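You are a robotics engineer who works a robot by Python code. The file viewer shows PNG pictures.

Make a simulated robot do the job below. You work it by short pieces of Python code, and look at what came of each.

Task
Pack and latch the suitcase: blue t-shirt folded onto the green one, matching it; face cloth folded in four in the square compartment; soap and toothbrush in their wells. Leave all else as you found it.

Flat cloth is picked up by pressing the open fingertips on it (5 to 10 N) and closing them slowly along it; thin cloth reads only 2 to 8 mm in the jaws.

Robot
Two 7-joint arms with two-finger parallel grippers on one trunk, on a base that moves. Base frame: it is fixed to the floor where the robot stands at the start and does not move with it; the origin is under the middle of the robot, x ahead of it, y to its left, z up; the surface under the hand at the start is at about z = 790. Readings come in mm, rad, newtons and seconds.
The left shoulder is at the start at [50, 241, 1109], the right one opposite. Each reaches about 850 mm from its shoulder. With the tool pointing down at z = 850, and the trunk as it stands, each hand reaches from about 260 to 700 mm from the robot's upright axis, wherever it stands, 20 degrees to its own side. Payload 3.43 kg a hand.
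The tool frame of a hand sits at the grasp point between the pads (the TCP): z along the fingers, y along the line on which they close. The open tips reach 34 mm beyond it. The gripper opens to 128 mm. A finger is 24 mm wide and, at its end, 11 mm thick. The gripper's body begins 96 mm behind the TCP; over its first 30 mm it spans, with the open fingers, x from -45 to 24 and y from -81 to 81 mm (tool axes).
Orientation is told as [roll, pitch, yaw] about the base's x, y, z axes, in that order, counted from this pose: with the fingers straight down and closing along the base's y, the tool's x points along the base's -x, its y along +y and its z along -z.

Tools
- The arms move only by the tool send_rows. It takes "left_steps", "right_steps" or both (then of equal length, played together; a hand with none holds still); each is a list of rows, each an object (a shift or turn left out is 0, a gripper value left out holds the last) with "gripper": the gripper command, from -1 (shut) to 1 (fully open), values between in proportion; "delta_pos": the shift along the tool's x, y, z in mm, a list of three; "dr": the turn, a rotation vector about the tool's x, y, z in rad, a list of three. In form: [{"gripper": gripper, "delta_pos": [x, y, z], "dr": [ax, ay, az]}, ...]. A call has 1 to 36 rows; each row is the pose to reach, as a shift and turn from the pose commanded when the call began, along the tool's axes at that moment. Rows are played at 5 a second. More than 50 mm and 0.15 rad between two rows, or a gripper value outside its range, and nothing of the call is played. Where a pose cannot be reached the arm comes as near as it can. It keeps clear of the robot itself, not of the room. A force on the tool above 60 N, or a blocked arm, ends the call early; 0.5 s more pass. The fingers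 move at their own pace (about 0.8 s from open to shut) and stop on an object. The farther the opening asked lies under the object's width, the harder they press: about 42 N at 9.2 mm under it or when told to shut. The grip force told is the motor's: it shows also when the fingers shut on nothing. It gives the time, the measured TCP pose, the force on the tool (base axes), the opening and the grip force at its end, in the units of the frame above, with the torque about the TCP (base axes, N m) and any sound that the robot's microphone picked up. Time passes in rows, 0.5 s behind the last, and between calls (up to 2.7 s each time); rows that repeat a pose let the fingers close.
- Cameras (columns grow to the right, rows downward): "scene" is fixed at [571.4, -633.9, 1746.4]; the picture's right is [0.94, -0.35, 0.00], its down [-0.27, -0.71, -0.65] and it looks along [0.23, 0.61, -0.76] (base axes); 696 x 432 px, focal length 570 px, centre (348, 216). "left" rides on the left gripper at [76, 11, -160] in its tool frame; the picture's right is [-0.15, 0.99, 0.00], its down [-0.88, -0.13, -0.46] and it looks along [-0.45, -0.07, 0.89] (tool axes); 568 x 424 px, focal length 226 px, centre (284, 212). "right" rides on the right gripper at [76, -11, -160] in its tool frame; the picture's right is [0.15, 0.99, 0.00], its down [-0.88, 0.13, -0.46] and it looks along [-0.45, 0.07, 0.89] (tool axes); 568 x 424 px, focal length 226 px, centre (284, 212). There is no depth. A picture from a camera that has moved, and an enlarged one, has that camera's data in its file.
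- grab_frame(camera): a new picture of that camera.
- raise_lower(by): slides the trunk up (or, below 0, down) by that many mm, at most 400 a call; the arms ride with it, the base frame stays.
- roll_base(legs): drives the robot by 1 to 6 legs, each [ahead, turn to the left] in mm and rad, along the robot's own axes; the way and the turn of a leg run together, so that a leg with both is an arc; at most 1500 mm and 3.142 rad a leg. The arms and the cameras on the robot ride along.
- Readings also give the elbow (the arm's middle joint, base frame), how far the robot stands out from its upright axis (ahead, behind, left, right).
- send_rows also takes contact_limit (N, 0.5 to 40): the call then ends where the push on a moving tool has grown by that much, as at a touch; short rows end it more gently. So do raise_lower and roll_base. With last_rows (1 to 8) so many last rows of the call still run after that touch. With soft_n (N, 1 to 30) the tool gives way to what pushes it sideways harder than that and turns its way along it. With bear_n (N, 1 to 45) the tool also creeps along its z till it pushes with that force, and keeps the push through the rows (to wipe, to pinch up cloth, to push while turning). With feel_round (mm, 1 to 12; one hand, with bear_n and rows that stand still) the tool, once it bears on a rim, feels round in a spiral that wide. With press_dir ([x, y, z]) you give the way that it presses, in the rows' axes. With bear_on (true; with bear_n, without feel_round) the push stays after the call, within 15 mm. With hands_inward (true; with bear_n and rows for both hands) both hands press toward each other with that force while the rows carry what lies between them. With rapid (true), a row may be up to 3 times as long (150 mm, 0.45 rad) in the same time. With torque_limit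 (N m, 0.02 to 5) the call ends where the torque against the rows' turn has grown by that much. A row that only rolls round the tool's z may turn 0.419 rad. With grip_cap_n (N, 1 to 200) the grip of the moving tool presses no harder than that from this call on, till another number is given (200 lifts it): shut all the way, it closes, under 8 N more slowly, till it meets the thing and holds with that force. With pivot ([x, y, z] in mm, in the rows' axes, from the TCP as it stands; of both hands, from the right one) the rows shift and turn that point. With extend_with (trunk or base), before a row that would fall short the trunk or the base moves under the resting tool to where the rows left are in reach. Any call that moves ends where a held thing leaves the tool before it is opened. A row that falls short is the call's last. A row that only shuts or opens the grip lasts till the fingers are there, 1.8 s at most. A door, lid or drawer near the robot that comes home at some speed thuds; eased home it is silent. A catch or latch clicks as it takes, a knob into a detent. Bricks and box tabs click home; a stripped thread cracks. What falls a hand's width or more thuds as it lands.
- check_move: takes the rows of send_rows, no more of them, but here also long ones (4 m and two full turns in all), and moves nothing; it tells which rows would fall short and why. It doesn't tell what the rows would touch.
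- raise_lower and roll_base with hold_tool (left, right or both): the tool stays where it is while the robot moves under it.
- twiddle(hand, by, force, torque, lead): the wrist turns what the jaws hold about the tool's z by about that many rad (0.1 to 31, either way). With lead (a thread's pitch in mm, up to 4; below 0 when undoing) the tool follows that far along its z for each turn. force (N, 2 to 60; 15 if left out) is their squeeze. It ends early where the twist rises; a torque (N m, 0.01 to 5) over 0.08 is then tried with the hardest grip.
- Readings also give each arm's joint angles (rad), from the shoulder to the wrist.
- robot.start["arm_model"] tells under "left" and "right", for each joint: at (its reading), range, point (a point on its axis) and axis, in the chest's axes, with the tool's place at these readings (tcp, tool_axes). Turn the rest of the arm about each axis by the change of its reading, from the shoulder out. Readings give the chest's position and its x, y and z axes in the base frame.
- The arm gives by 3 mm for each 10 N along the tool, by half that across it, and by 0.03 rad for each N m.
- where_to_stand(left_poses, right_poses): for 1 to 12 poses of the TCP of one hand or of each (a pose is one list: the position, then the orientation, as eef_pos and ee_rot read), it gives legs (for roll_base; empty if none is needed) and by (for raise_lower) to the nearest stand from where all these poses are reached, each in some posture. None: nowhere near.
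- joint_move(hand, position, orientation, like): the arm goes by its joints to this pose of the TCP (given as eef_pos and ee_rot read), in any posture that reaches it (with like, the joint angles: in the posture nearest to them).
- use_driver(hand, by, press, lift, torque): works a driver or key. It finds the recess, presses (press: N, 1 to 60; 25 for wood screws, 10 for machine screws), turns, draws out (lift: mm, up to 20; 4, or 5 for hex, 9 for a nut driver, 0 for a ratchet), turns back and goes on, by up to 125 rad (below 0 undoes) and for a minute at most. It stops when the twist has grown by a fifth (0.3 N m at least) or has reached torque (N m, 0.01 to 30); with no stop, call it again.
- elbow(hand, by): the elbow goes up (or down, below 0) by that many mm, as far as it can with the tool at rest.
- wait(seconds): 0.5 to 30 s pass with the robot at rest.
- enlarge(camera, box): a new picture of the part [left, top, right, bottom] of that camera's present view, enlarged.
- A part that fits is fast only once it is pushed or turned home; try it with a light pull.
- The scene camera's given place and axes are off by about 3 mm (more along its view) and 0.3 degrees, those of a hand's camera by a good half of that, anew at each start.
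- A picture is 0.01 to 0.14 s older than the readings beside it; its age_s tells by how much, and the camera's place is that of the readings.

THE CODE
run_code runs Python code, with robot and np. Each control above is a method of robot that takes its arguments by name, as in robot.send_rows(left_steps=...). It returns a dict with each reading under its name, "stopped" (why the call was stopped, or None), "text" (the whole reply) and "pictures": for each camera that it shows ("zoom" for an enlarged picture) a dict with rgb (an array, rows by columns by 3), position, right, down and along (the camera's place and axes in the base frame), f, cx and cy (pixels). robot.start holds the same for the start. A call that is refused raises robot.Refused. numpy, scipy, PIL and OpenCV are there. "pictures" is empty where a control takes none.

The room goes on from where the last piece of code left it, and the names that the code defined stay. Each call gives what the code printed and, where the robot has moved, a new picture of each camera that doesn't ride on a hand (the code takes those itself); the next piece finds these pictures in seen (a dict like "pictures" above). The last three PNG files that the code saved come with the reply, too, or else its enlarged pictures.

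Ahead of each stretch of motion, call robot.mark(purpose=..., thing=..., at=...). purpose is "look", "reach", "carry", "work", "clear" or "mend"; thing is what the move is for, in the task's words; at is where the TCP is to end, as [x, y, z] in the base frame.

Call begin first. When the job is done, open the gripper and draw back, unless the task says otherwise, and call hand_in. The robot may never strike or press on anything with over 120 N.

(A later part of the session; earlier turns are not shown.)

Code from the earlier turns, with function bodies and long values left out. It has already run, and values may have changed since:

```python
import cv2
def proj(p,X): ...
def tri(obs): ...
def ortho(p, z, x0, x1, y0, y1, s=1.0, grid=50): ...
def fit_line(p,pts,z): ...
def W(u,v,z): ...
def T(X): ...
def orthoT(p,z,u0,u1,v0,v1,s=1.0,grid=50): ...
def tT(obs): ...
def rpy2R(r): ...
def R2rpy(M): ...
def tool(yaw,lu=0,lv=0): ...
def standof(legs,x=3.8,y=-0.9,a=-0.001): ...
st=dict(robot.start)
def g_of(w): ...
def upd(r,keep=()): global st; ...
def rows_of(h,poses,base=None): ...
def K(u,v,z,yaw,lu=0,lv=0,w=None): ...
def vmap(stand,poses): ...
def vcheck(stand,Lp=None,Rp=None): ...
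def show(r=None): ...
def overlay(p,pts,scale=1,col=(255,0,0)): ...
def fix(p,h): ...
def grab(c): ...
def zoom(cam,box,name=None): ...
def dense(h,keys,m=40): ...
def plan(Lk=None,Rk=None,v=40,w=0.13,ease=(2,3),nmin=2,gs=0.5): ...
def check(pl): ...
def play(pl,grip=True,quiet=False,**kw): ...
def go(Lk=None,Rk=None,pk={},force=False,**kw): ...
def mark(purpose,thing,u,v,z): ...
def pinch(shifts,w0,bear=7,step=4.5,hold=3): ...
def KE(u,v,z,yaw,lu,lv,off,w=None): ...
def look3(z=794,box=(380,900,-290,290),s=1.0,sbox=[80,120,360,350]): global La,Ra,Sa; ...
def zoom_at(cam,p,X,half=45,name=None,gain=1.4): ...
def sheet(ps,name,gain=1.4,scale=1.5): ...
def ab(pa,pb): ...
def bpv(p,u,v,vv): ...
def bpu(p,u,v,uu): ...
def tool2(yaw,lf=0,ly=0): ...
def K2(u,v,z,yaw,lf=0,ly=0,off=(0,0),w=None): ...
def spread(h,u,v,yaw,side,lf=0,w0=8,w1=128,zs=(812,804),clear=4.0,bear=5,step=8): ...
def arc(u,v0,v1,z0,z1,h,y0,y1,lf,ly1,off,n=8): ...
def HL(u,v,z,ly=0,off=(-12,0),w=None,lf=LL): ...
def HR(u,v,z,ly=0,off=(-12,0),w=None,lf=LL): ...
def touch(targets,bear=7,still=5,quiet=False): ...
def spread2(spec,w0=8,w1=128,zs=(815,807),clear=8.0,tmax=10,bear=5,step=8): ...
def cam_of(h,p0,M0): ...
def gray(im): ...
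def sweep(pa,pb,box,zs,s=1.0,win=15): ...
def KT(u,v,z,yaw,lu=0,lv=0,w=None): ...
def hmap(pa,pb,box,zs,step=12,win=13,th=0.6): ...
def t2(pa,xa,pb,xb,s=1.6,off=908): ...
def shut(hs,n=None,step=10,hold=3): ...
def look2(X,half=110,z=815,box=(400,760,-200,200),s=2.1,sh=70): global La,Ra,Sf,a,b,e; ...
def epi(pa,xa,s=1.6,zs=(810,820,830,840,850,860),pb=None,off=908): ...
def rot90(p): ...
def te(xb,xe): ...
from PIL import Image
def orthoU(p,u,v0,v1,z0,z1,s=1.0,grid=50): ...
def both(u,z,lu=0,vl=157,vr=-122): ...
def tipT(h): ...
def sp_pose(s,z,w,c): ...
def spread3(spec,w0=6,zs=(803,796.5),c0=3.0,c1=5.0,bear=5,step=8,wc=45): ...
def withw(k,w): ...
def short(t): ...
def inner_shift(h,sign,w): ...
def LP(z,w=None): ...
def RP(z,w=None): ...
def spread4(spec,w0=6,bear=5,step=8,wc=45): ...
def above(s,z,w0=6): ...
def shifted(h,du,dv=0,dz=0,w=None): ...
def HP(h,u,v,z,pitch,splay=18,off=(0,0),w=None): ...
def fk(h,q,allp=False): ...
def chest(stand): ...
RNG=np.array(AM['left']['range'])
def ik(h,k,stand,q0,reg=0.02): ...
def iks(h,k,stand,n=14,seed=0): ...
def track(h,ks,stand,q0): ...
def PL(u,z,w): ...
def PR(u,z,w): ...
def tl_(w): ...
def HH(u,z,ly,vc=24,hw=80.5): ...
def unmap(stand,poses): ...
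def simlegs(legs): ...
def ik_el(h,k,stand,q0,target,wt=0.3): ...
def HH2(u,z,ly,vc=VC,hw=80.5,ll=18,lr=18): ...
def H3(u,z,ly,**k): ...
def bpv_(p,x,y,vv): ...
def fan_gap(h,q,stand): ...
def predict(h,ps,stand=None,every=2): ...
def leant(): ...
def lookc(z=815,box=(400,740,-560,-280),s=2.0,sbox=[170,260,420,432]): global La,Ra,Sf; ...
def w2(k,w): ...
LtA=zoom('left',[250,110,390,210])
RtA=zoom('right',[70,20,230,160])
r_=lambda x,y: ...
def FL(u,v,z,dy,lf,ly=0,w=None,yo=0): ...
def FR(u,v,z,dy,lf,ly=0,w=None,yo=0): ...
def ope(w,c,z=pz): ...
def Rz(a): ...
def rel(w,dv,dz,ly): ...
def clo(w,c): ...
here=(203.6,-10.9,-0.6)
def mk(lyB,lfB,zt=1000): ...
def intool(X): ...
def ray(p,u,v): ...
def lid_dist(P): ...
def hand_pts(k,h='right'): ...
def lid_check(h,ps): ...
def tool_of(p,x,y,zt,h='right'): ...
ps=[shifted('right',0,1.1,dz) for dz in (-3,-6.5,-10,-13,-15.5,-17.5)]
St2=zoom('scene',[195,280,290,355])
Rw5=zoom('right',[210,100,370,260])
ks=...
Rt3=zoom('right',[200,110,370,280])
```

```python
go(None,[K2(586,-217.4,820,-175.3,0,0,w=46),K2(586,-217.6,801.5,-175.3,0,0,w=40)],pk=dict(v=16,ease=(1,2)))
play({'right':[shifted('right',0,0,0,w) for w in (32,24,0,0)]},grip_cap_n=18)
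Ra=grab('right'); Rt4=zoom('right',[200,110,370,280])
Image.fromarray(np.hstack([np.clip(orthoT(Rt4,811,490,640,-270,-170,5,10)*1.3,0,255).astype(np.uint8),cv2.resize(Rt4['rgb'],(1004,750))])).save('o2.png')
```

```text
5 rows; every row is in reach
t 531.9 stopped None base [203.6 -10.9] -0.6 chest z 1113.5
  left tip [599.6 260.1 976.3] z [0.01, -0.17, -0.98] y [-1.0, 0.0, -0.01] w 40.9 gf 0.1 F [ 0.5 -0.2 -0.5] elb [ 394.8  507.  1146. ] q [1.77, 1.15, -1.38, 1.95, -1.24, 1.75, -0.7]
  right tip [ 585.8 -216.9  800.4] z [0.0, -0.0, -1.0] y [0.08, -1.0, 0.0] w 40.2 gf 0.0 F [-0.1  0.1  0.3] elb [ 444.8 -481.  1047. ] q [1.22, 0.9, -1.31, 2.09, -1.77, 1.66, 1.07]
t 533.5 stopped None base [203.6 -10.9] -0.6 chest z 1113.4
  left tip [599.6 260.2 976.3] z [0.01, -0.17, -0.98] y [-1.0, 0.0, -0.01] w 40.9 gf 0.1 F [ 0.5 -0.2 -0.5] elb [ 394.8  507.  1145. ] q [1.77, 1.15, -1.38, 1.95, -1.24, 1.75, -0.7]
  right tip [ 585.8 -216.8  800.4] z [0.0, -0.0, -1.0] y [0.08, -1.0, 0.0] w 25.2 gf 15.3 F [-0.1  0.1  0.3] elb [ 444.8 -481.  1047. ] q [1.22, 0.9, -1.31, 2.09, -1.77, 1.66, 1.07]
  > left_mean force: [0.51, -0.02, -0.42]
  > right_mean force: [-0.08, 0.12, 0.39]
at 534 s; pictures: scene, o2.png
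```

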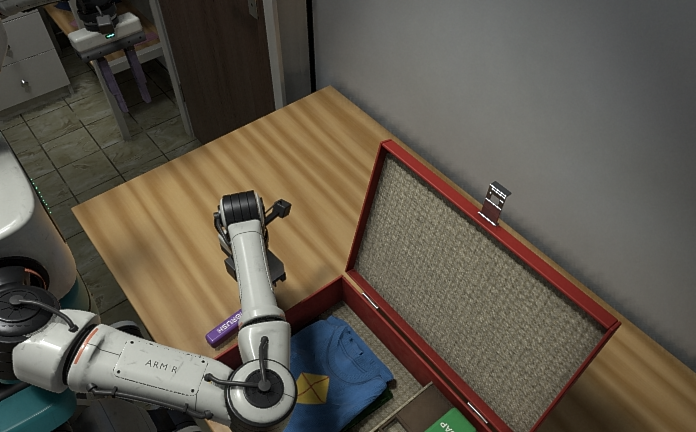

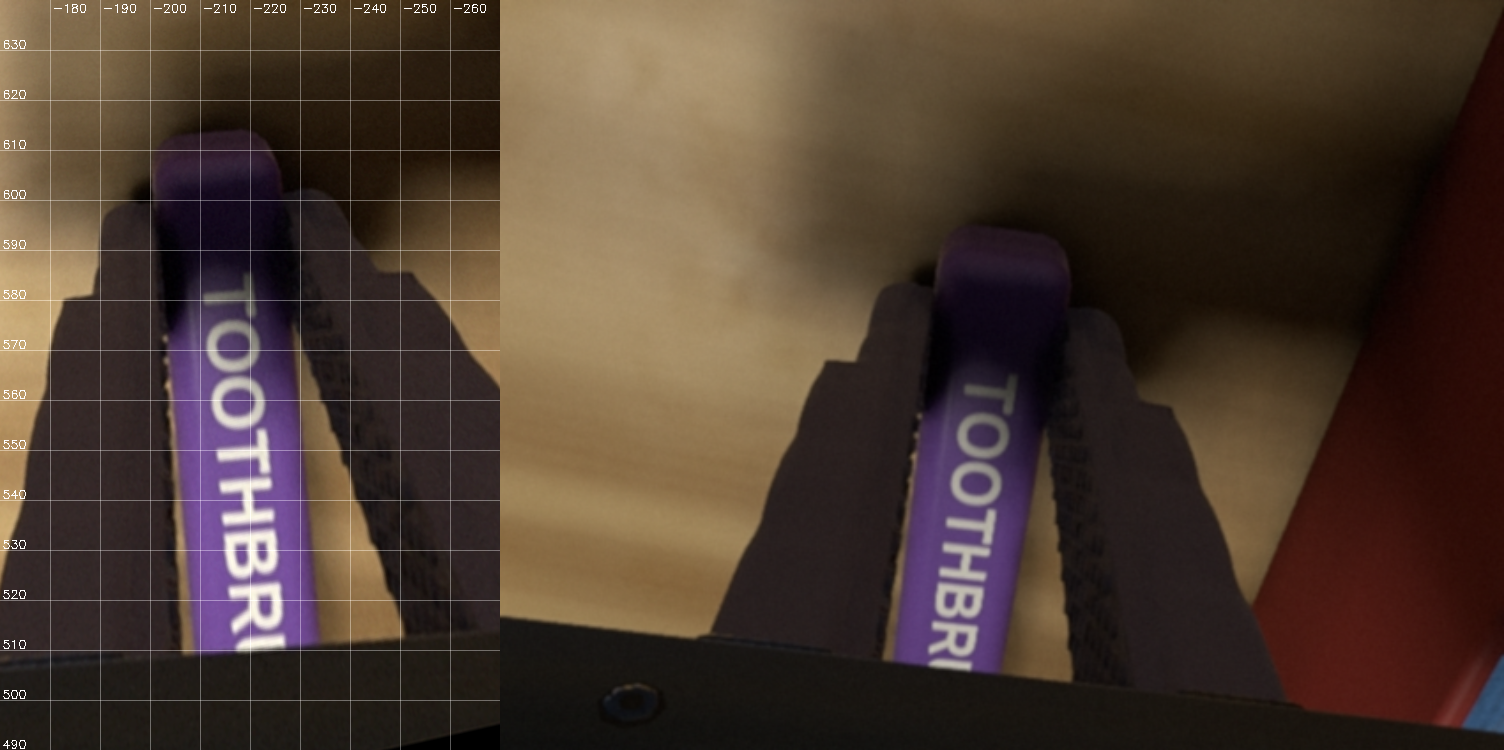

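```python
ks=[K2(586,-218,840,-175.3,0,0),K2(587,-235,892,-170,0,0),K2(592,-330,912,-145,0,0),K2(600,-470,908,-108,0,0),K2(607,-558,892,-92,0,0),K2(612,-577,868,-90,0,0)]
pl=plan(None,ks,v=38,w=0.125,ease=(3,4)); t_=check(pl); print(len(pl['right']),t_, min(min(x) for x in lid_check('right',pl['right']))); print(predict('right',pl['right'],every=4))
assert 'every row' in t_
mark('carry','toothbrush',614.9,-578.5,874)
play(pl); leant()
Ra=grab('right'); Rt5=zoom('right',[200,110,370,280])
tz=T(np.array(st['right_eef_pos'])+34*rpy2R(st['right_ee_rot'])[:,2])[2]
Image.fromarray(np.hstack([np.clip(orthoT(Rt5,z,570,660,-710,-530,5,10)*1.4,0,255).astype(np.uint8) for z in (839,tz+10.6)])).save('o2.png')
Image.fromarray(cv2.resize(np.clip(Rt5['rgb']*1.4,0,255).astype(np.uint8),(1004,750))).save('s.png')
```

```text
19 every row is in reach 65
[([449.0, -484.0, 1050.0], 204, 0), ([441.0, -497.0, 1087.0], 191, 0), ([369.0, -540.0, 1100.0], 112, 0), ([322.0, -555.0, 1107.0], 72, 0), ([312.0, -557.0, 1106.0], 65, 0), ([314.0, -557.0, 1103.0], 65, 0)]
t 537.7 stopped None base [203.6 -10.9] -0.6 chest z 1112.5
  left tip [599.6 260.2 976.3] z [0.01, -0.17, -0.98] y [-1.0, 0.0, -0.01] w 40.9 gf 0.0 F [-1.2  1.1 -0.8] elb [ 394.8  507.  1145. ] q [1.77, 1.15, -1.38, 1.95, -1.24, 1.75, -0.7]
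  right tip [ 610.4 -576.6  867.4] z [0.0, -0.01, -1.0] y [1.0, -0.01, 0.0] w 25.2 gf 15.1 F [ 0.9 -0.9 -0.3] elb [ 311.3 -553.9 1102. ] q [1.28, 1.42, -1.16, 1.44, -1.64, 1.69, -1.57]
[]
at 538 s; pictures: scene, o2.png, s.png
```

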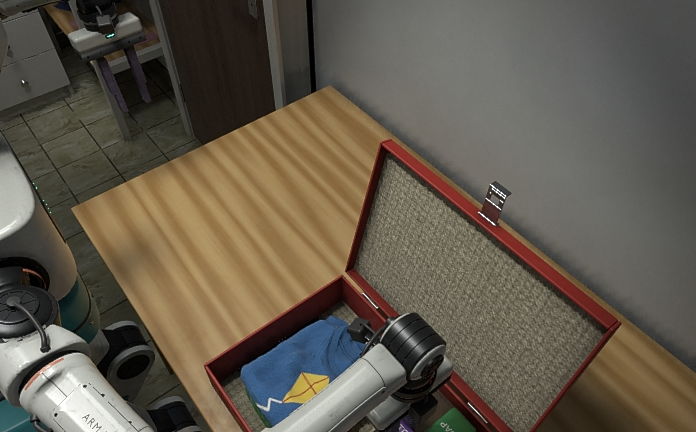

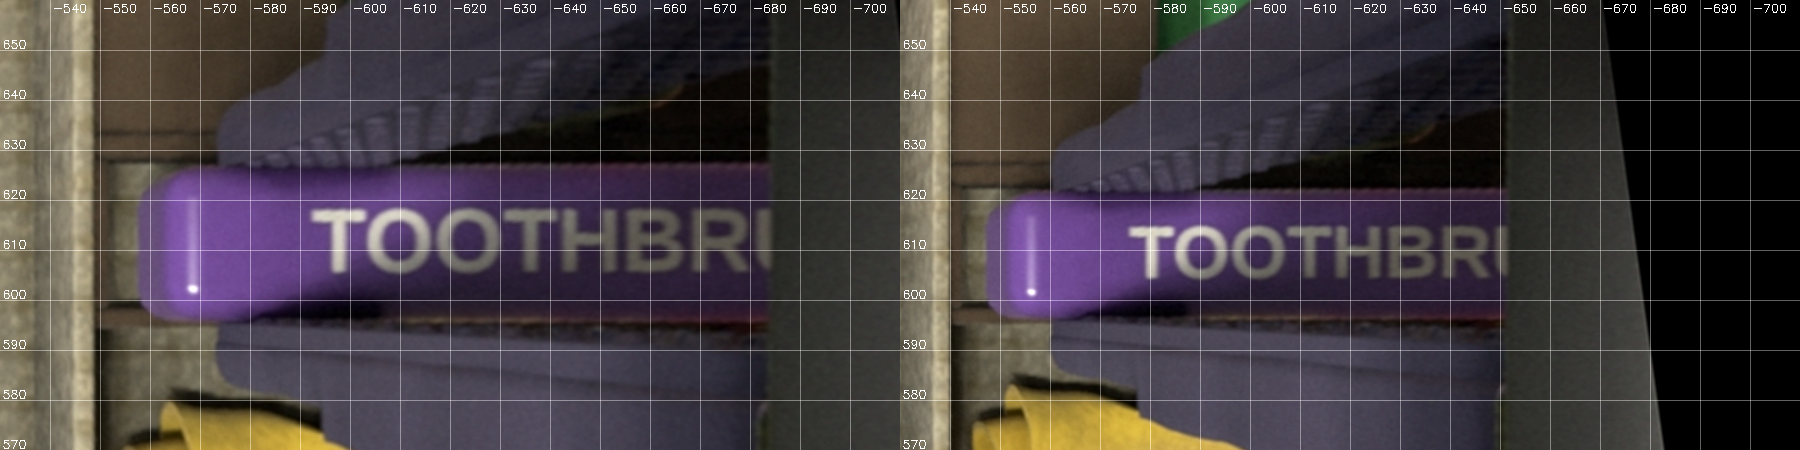

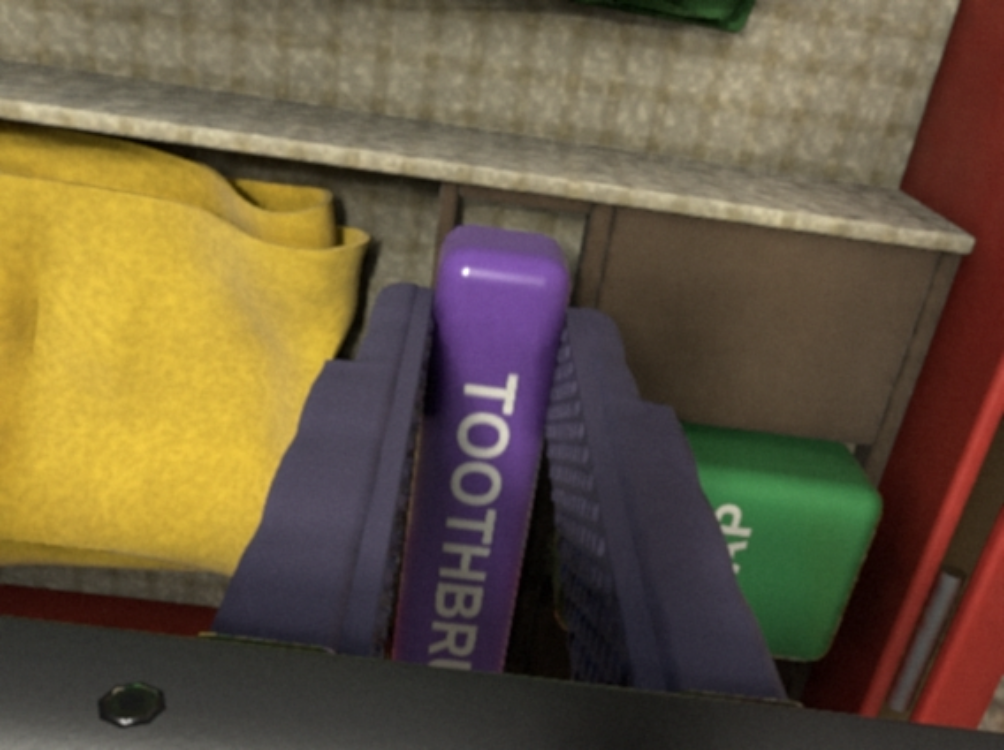

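```python
ps=[shifted('right',du,dv,dz) for du,dv,dz in [(2,-1.6,-4.5),(3.6,-2.7,-9),(3.7,-2.8,-13.5),(3.7,-2.8,-18),(3.7,-2.8,-22),(3.7,-2.8,-25.5),(3.7,-2.8,-28),(3.7,-2.8,-29.5)]]
r=play({'right':ps},grip=False,contact_limit=6)
Ra=grab('right'); Rt6=zoom('right',[200,110,370,280])
tz=T(np.array(st['right_eef_pos'])+34*rpy2R(st['right_ee_rot'])[:,2])[2]
Image.fromarray(np.hstack([np.clip(orthoT(Rt6,z,570,660,-710,-530,5,10)*1.4,0,255).astype(np.uint8) for z in (839,tz+10.6)])).save('o2.png')
Image.fromarray(cv2.resize(np.clip(Rt6['rgb']*1.4,0,255).astype(np.uint8),(1004,750))).save('s.png')
```

```text
t 539.5 stopped None base [203.6 -10.9] -0.6 chest z 1112.6
  left tip [599.4 260.5 976.3] z [0.01, -0.17, -0.98] y [-1.0, 0.0, -0.01] w 40.9 gf 0.1 F [-1.2  1.2 -0.8] elb [ 394.8  507.  1145. ] q [1.77, 1.15, -1.38, 1.95, -1.24, 1.75, -0.7]
  right tip [ 614.4 -578.9  841.1] z [0.0, -0.01, -1.0] y [1.0, -0.01, 0.0] w 25.2 gf 14.8 F [1.1 0.4 4.9] elb [ 313.9 -552.6 1097. ] q [1.23, 1.41, -1.18, 1.41, -1.64, 1.62, -1.58]
at 540 s; pictures: scene, o2.png, s.png
```

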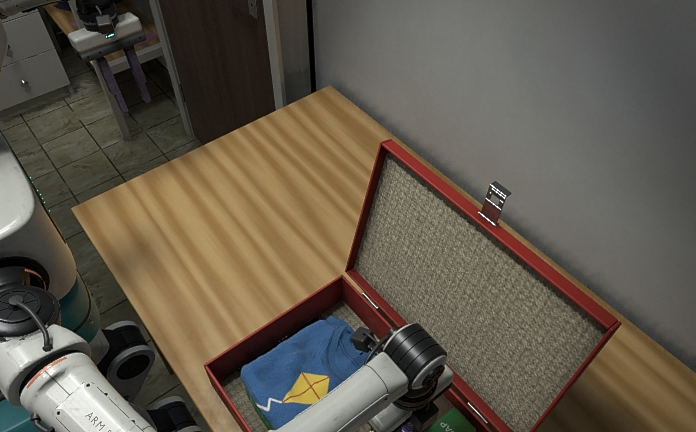

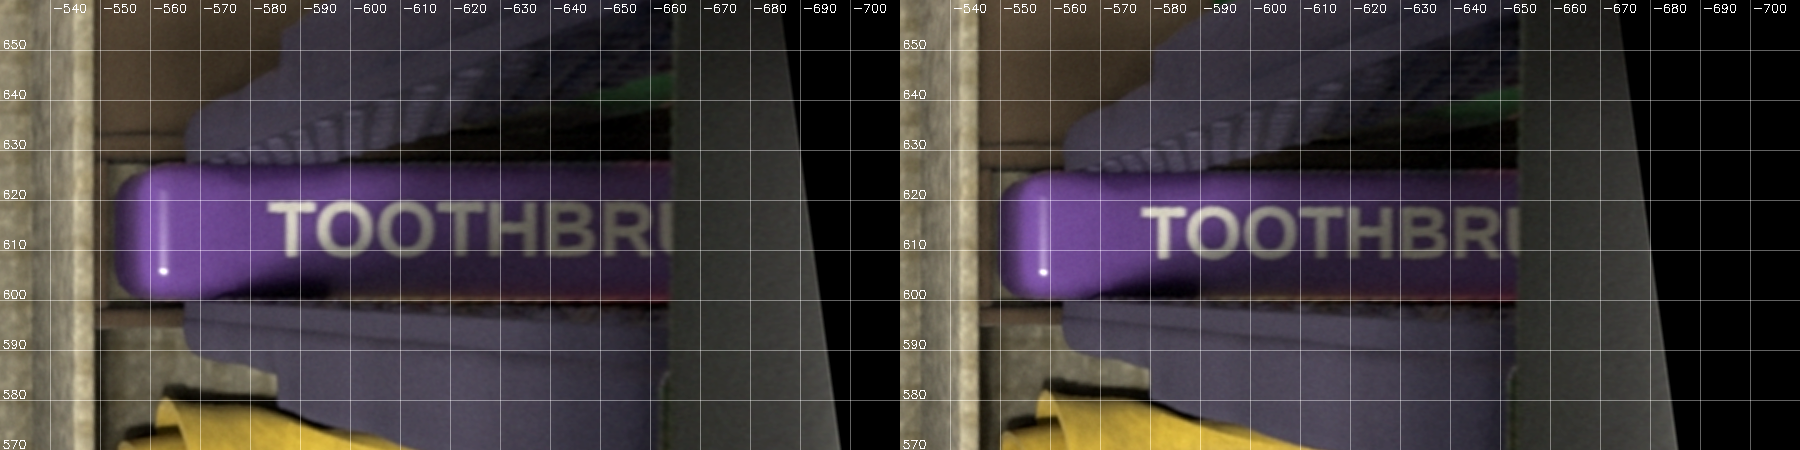

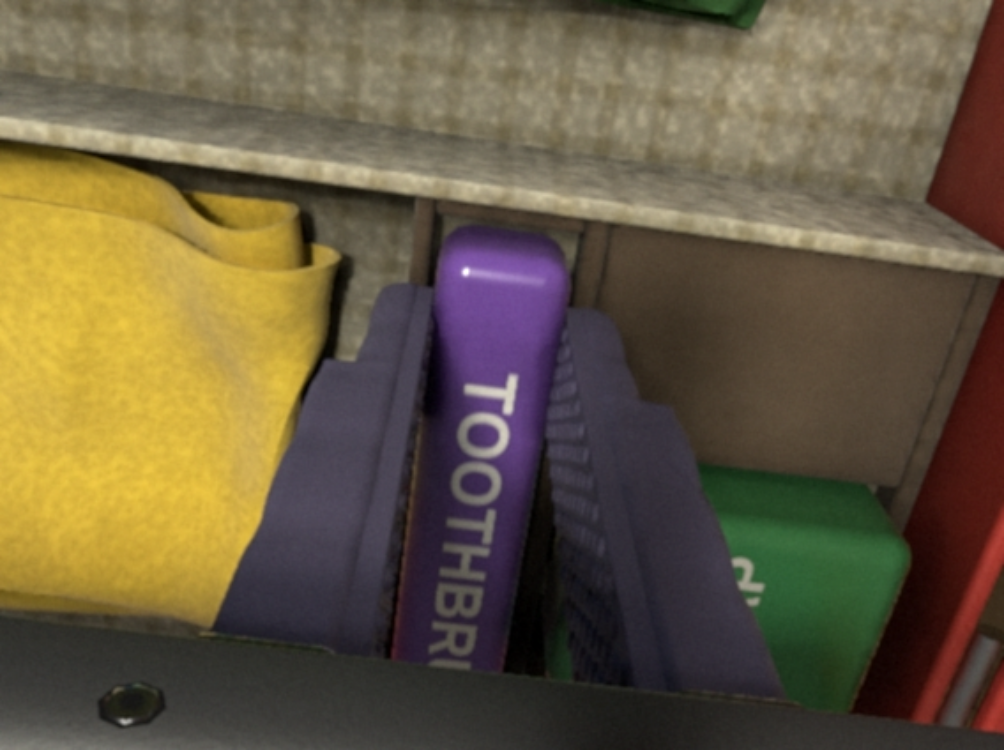

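```python
Sh=zoom('scene',[465,172,525,232],'h1.png')
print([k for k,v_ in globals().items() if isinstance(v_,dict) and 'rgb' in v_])
Rl=grab('right'); Ll=grab('left')
Image.fromarray(np.hstack([Ll['rgb'],Rl['rgb']])).resize((1704,636),Image.LANCZOS).save('o3.png')
```

```text
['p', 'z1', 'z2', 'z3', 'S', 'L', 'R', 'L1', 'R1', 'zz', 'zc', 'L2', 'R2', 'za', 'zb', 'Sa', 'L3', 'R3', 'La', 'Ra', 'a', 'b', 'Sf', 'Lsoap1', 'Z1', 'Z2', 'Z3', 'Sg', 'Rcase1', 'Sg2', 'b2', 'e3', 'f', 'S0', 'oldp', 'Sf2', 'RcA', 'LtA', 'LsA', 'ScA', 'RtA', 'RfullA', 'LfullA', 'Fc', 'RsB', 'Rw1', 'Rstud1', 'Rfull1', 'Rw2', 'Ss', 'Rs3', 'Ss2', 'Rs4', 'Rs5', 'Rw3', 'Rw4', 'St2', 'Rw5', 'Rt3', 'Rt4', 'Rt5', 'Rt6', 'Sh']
at 540 s; pictures: h1.png, o3.png
```

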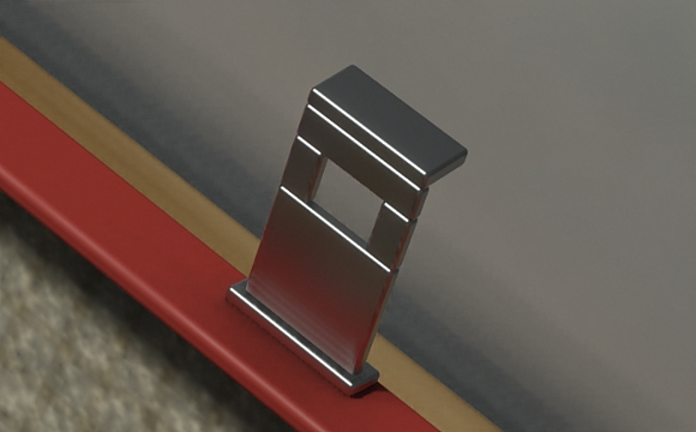

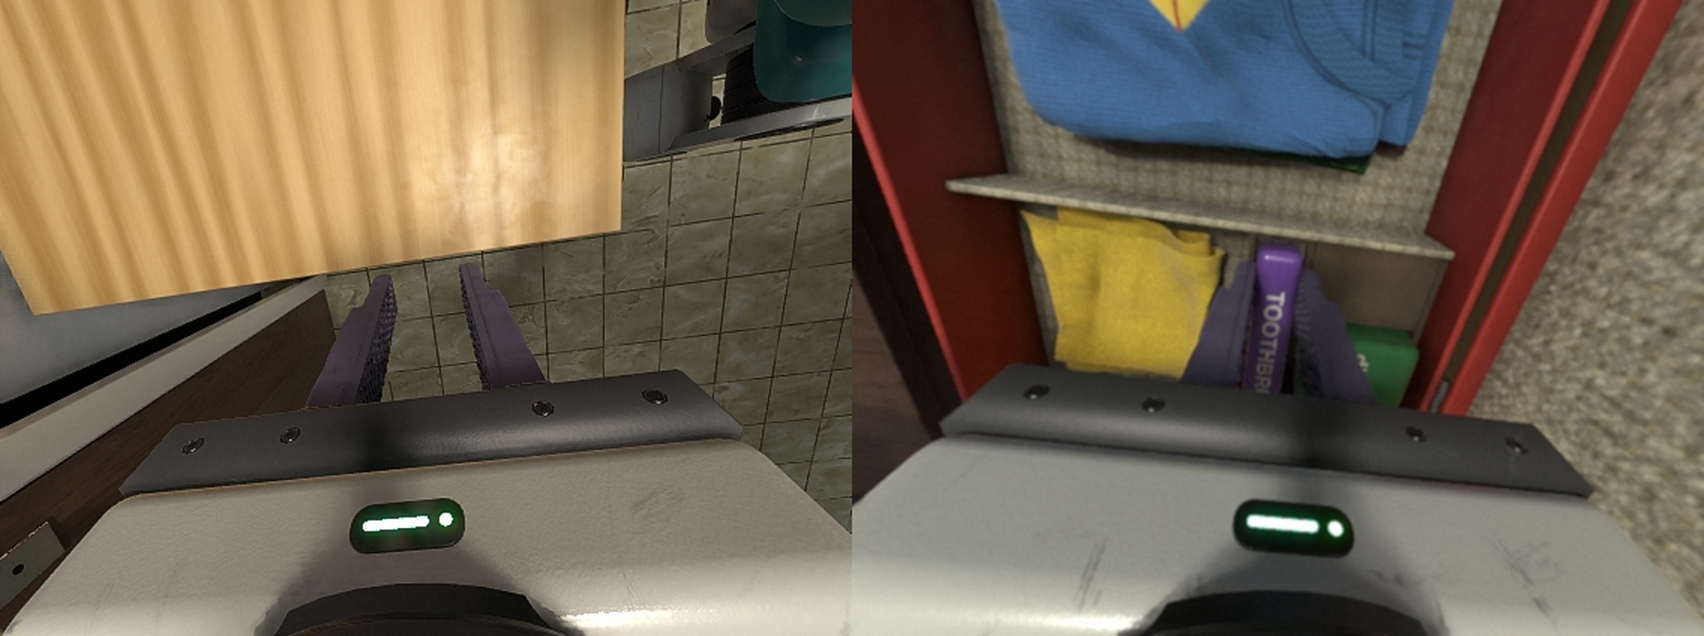

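```python
HG=np.array([723.1,870.0])
def lidpt(th,r,n):
    a=np.radians(th); return HG+r*np.array([-np.cos(a),np.sin(a)])+n*np.array([np.sin(a),np.cos(a)])
def hasp_pose(th,phi,r=318,n=13,v=-503,back=0,dep=12,w=None):
    q=lidpt(th,r,n)+(dep-back)*np.array([np.cos(np.radians(phi)),-np.sin(np.radians(phi))])
    return K2(q[0],v,q[1],-180,90-phi,0,w=w)
def arcks(p0,p1,pm=None):
    ths=np.linspace(104,0,14); pm=(p0+p1)/2 if pm is None else pm
    return [hasp_pose(t,np.interp(t,[0,52,104],[p1,pm,p0])) for t in ths]
for dz in (0,55,110):
    for p0,pm,p1 in [(40,65,90),(40,50,80),(30,45,70),(45,45,60),(20,40,80),(35,35,50)]:
        ks=[K2(612,-570,900,-95,0,0),K2(610,-540,1000,-130,20,0),hasp_pose(104,p0,back=150),hasp_pose(104,p0,back=70)]+arcks(p0,p1,pm)
        print(dz,p0,pm,p1,short(vcheck(here+(dz,),None,[k[:2] for k in ks]))[:150])
```

```text
0 40 65 90 right hand would fall short: row 11, 12, 13, 14, 15, 16, 17, 18 (row 11: joint 6 at its end (1 is at the shoulder); short by 5.0 mm and 0.017 rad; ano
0 40 50 80 OK
0 30 45 70 OK
0 45 45 60 right hand would fall short: row 17, 18 (row 17: joint 2, 6 at its end (1 is at the shoulder); short by 9.0 mm and 0.0 rad; another posture of the arm
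0 20 40 80 OK
0 35 35 50 right hand would fall short: row 16, 17, 18 (row 16: joint 2, 6 at its end (1 is at the shoulder); short by 15.0 mm and 0.017 rad; another posture of 
55 40 65 90 OK
55 40 50 80 OK
55 30 45 70 OK
55 45 45 60 right hand would fall short: row 16, 17, 18 (row 16: joint 2 at its end (1 is at the shoulder); short by 27.0 mm and 0.017 rad; another posture of the
55 20 40 80 OK
55 35 35 50 right hand would fall short: row 15, 16, 17, 18 (row 15: joint 2 at its end (1 is at the shoulder); short by 38.0 mm and 0.035 rad; another posture of
110 40 65 90 OK
110 40 50 80 OK
110 30 45 70 OK
110 45 45 60 OK
110 20 40 80 OK
110 35 35 50 OK
at 540 s; pictures: scene
```

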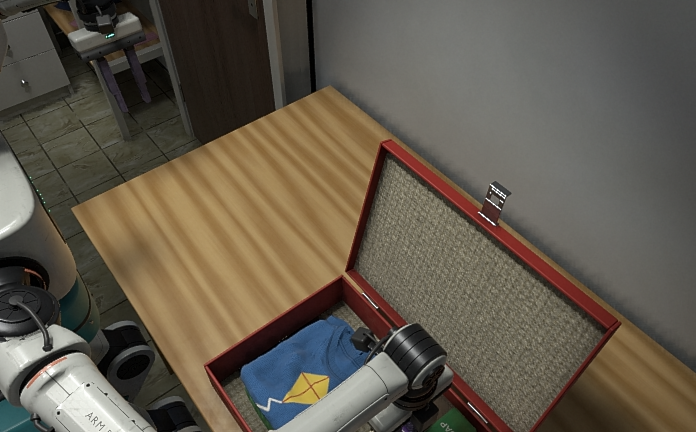

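```python
def margins(ks,dz):
    stand=(203.6,-10.9,-0.6,st['chest position'][2]+dz); q=np.array(st['right_joint angles']); out=[]
    for k in ks:
        q,ep,er=ik('right',k,stand,q,reg=0.004); c,C=chest(stand); m=np.minimum(q-RNG[:,0],RNG[:,1]-q)
        out.append(f"{np.round(T(c+C@fk('right',q,True)[2][3])).astype(int).tolist()} fan{fan_gap('right',q,stand)} j{m.argmin()+1}:{m.min():.2f}")
    return out
for dz,p0,pm,p1 in [(0,35,45,80),(100,42,50,80)]:
    ks=[K2(612,-570,900,-95,0,0),K2(610,-540,1000,-130,20,0),hasp_pose(104,p0,back=150),hasp_pose(104,p0,back=70)]+arcks(p0,p1,pm)
    print(dz); print('\n'.join(margins(ks,dz)))
```

```text
0
[319, -556, 1105] fan69 j6:0.21
[286, -561, 1119] fan51 j6:0.18
[335, -550, 1149] fan93 j6:0.32
[350, -546, 1138] fan102 j6:0.52
[375, -537, 1129] fan123 j6:0.67
[349, -547, 1131] fan99 j6:0.58
[320, -555, 1131] fan75 j6:0.51
[286, -561, 1129] fan53 j6:0.47
[247, -563, 1126] fan40 j6:0.45
[203, -559, 1121] fan43 j6:0.45
[160, -550, 1112] fan52 j4:0.45
[127, -537, 1103] fan65 j4:0.38
[103, -525, 1098] fan77 j4:0.33
[82, -512, 1093] fan90 j4:0.28
[65, -500, 1091] fan101 j4:0.23
[54, -492, 1092] fan104 j4:0.19
[51, -490, 1098] fan104 j4:0.17
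[61, -498, 1106] fan101 j4:0.17
100
[312, -556, 1192] fan90 j6:0.50
[256, -563, 1219] fan71 j6:0.52
[214, -505, 1390] fan213 j2:0.37
[268, -505, 1392] fan229 j2:0.38
[323, -500, 1387] fan248 j2:0.35
[282, -504, 1392] fan234 j2:0.37
[241, -505, 1394] fan222 j2:0.36
[201, -500, 1393] fan215 j2:0.33
[162, -491, 1391] fan213 j2:0.27
[125, -479, 1385] fan212 j2:0.21
[93, -464, 1376] fan206 j2:0.13
[71, -450, 1371] fan198 j2:0.07
[61, -441, 1370] fan190 j2:0.03
[56, -442, 1363] fan175 j2:0.03
[65, -446, 1370] fan162 j2:0.04
[86, -460, 1375] fan149 j2:0.10
[116, -483, 1371] fan138 j4:0.15
[148, -512, 1350] fan125 j4:0.20
at 540 s; pictures: none, as the robot has not moved
```

```python
mark('clear','toothbrush',612,-570,960)
play({'right':[shifted('right',0,0,2,31),shifted('right',0,0,3,37),shifted('right',0,0,12,38),shifted('right',-1,1,35,40),shifted('right',-3,3,65,48),shifted('right',-6,6,90,56)]})
Ra=grab('right'); Rt7=zoom('right',[170,90,410,280])
Image.fromarray(np.hstack([np.clip(orthoT(Rt7,z,570,720,-720,-530,4.5,10)*1.4,0,255).astype(np.uint8) for z in (839,851)])).save('o2.png')
Image.fromarray(Ra['rgb']).resize((1136,848),Image.LANCZOS).save('o3.png')
```

```text
t 541.4 stopped None base [203.6 -10.9] -0.6 chest z 1112.4
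  left tip [599.6 260.1 976.3] z [0.01, -0.17, -0.98] y [-1.0, 0.0, -0.01] w 40.9 gf 0.0 F [-1.2  1.1 -0.7] elb [ 395.8  506.7 1145. ] q [1.77, 1.15, -1.38, 1.95, -1.24, 1.75, -0.7]
  right tip [ 607.6 -572.6  928.7] z [0.0, -0.0, -1.0] y [1.0, -0.0, 0.0] w 56.3 gf 0.1 F [ 1.3 -0.6  0.6] elb [ 319.2 -552.2 1113. ] q [1.46, 1.4, -1.16, 1.42, -1.64, 1.86, -1.57]
at 541 s; pictures: scene, o2.png, o3.png
```

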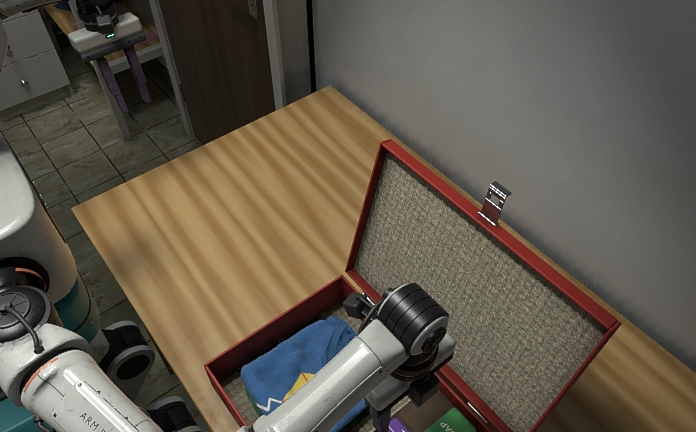

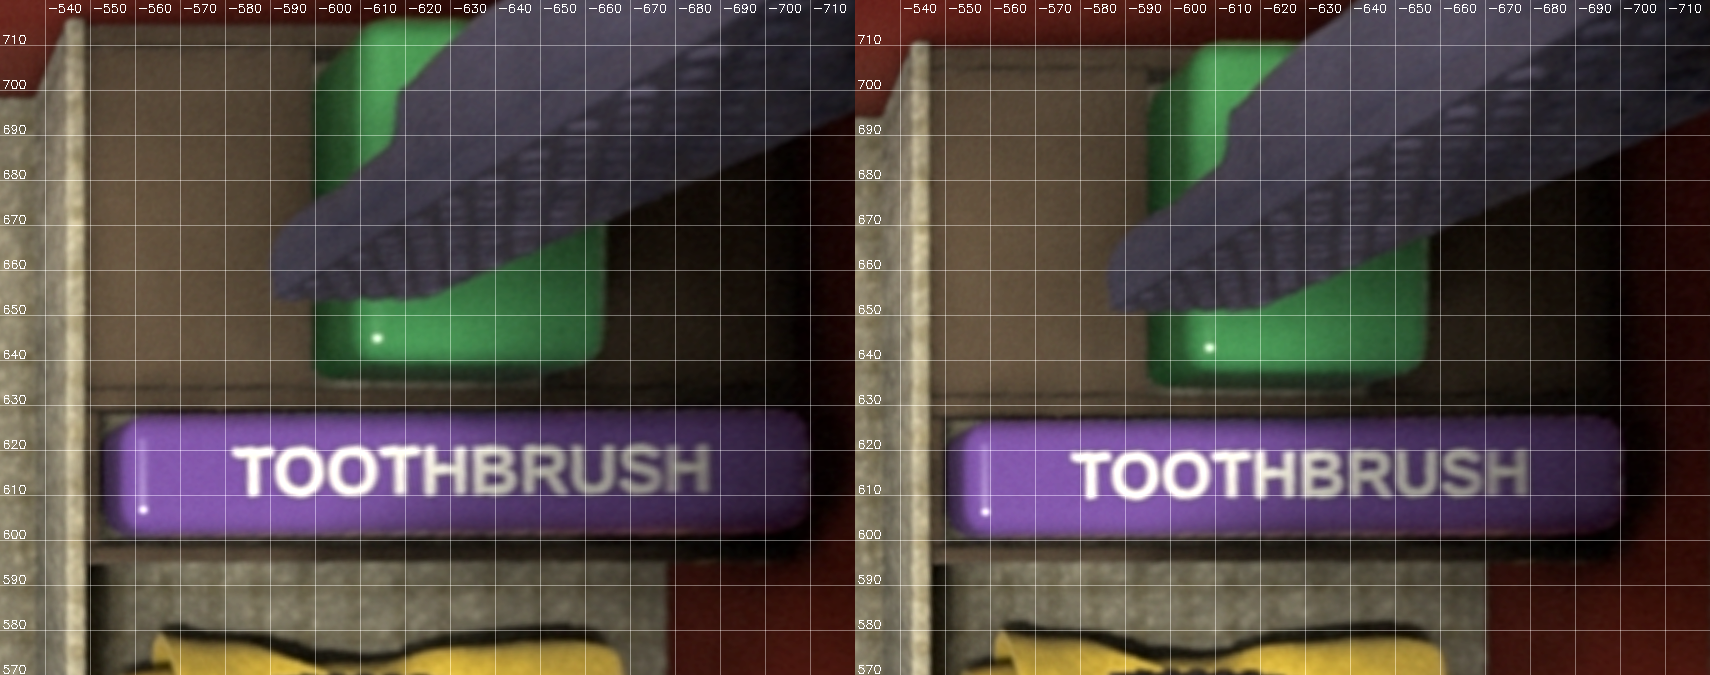

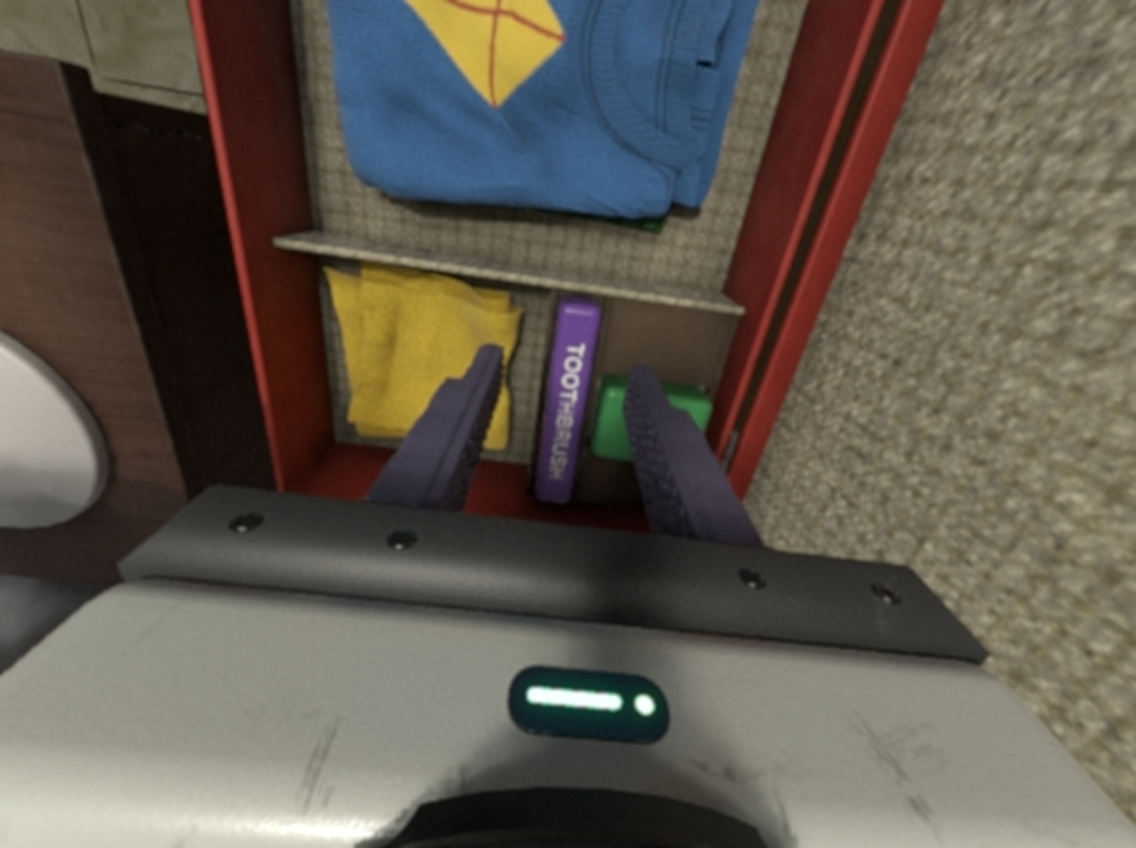

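```python
ks=[K2(610,-545,1000,-115,14,0,w=58),K2(650,-515,1120,-155,38,0,w=60),K2(710,-504,1200,-178,53,0,w=60),hasp_pose(104,35,back=65,w=60)]
pl=plan(None,ks,v=42,w=0.13,ease=(2,3)); t_=check(pl); print(len(pl['right']),t_, lid_check('right',pl['right'])); print(predict('right',pl['right'],every=4))
assert 'every row' in t_
q_=T(hasp_pose(104,35)[0]); mark('reach','suitcase lid',*q_)
play(pl); leant()
Ra=grab('right'); Rh1=zoom_at('right',Ra,W(812,-503,1175),48)
Sh2=zoom('scene',[455,165,535,240])
Image.fromarray(np.hstack([Ra['rgb'],Rh1['rgb'],Sh2['rgb'][:424]])).save('s.png')
Image.fromarray(cv2.resize(Rh1['rgb'],None,fx=2,fy=2,interpolation=cv2.INTER_CUBIC)).save('h2.png')
```

```text
18 every row is in reach [(141, 83), (147, 86), (158, 92), (171, 100), (188, 111), (208, 124), (228, 137), (246, 149), (262, 160), (277, 173), (290, 185), (303, 199), (314, 213), (318, 223), (314, 226), (293, 209), (277, 193), (269, 185)]
[([322.0, -555.0, 1113.0], 73, 0), ([320.0, -555.0, 1122.0], 73, 0), ([291.0, -560.0, 1127.0], 55, 0), ([292.0, -560.0, 1133.0], 57, 0), ([339.0, -549.0, 1141.0], 94, 0), ([346.0, -547.0, 1142.0], 100, 0)]
t 545.4 stopped None base [203.6 -10.9] -0.6 chest z 1112.5
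  left tip [599.5 260.1 976.3] z [0.01, -0.17, -0.98] y [-1.0, 0.0, -0.01] w 40.9 gf 0.0 F [-0.8  0.7 -0.6] elb [ 394.8  507.  1145. ] q [1.77, 1.15, -1.38, 1.95, -1.24, 1.75, -0.7]
  right tip [ 765.9 -502.  1206.5] z [0.82, -0.0, -0.57] y [-0.0, -1.0, -0.0] w 59.1 gf 0.0 F [-1.1  1.3 -0.1] elb [ 342.8 -544.  1141. ] q [1.74, 1.3, -0.92, 1.57, -1.76, 1.45, 0.22]
[]
at 545 s; pictures: scene, s.png, h2.png
```

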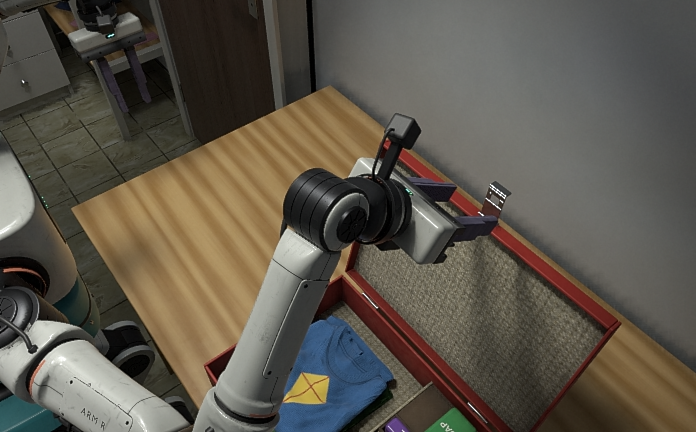

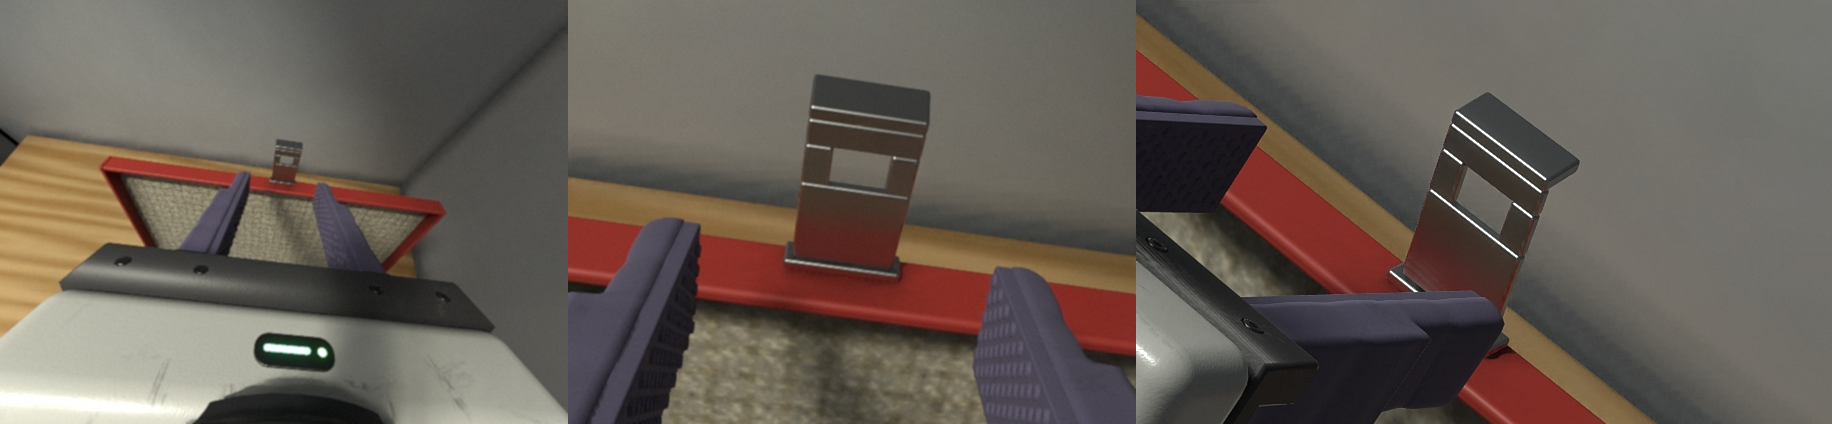

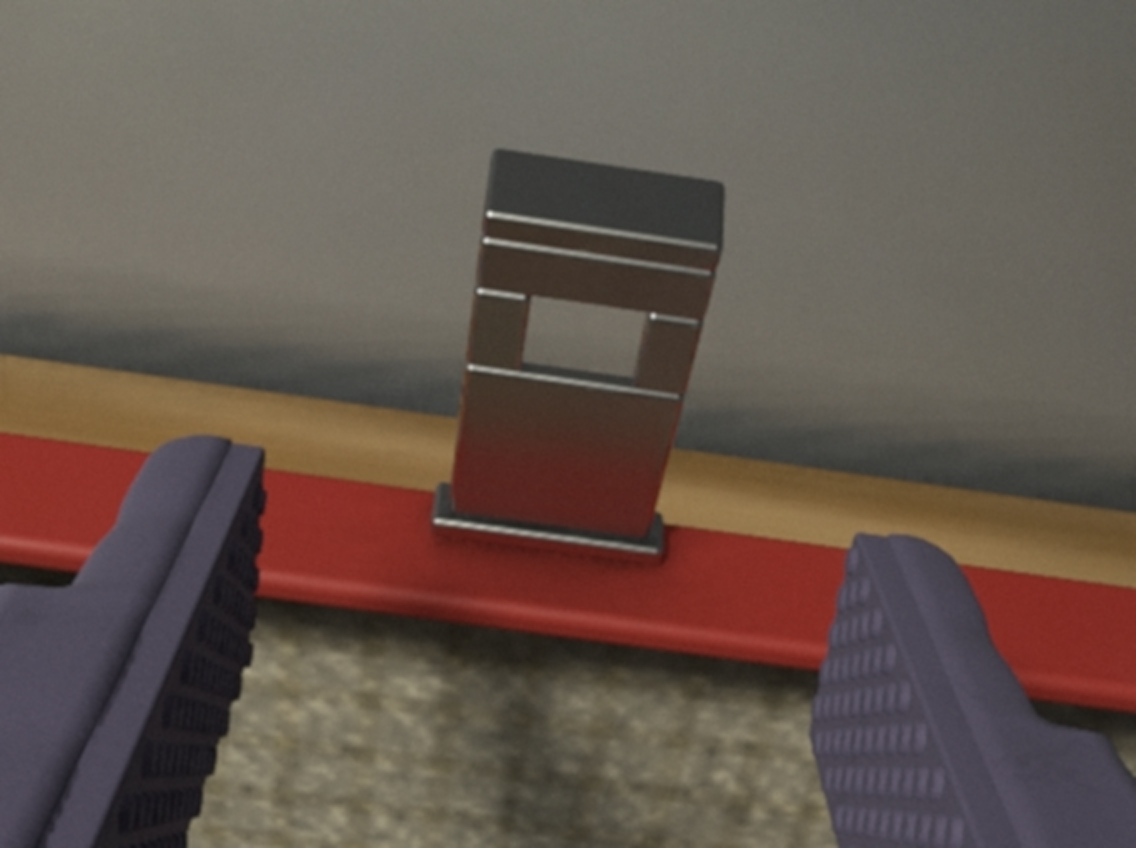

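```python
def tolid(X,th=104):
    q=T(X)[[0,2]]-HG; a=np.radians(th); return np.round([q@[-np.cos(a),np.sin(a)],q@[np.sin(a),np.cos(a)],T(X)[1]],1)
P=[('hinge L',(246,290),(452,512)),('hinge R',(358,374),(650,536)),('mid L',(281,187),(469,367)),('mid R',(389,270),(678,396)),('top L',(314,91),(488,213)),('top R',(426,173),(716,246)),('lip L',(352,66),(496,150)),('lip R',(467,150),(724,183))]
for nm,a1,a2 in P:
    X,e=tri([(Sh,*a1),(Rh1,a2[0]/2,a2[1]/2)]); print(nm,T(X),tolid(X),e)
zl=zoom('right',[90,145,150,190]); zr=zoom('right',[405,185,465,230])
Image.fromarray(np.hstack([zl['rgb'],zr['rgb']])).save('s.png')
sl=zoom('scene',[590,300,640,345]); Image.fromarray(sl['rgb']).save('h3.png')
print(T(Rh1['position']))
```

```text
hinge L [ 809.  -489.2 1160.6] [ 302.7   13.1 -489.2] [array([-5.1,  4.6]), array([ 1.1, -4.8])]
hinge R [ 810.3 -516.1 1159.9] [ 302.4   14.5 -516.1] [array([-6. ,  5.6]), array([ 1.3, -5.6])]
mid L [ 812.1 -488.9 1186.8] [ 329.     9.7 -488.9] [array([-4.6,  5.5]), array([ 0.6, -5.6])]
mid R [ 812.3 -515.  1186.7] [ 328.9   10.  -515. ] [array([-4.8,  5.7]), array([ 0.7, -5.7])]
top L [ 815.  -488.7 1210.3] [ 352.4    6.8 -488.7] [array([-3.7,  6.1]), array([-0.1, -6.1])]
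top R [ 815.  -515.  1210.6] [ 352.7    6.8 -515. ] [array([-4.5,  6.9]), array([ 0.3, -6.8])]
lip L [ 825.3 -488.6 1209.9] [ 354.5   17.  -488.6] [array([-3.6,  6.7]), array([-0.4, -6.4])]
lip R [ 825.5 -515.6 1210. ] [ 354.7   17.1 -515.6] [array([-4.1,  7.1]), array([ 0. , -6.7])]
[ 650. -490. 1379.]
at 545 s; pictures: s.png, h3.png
```

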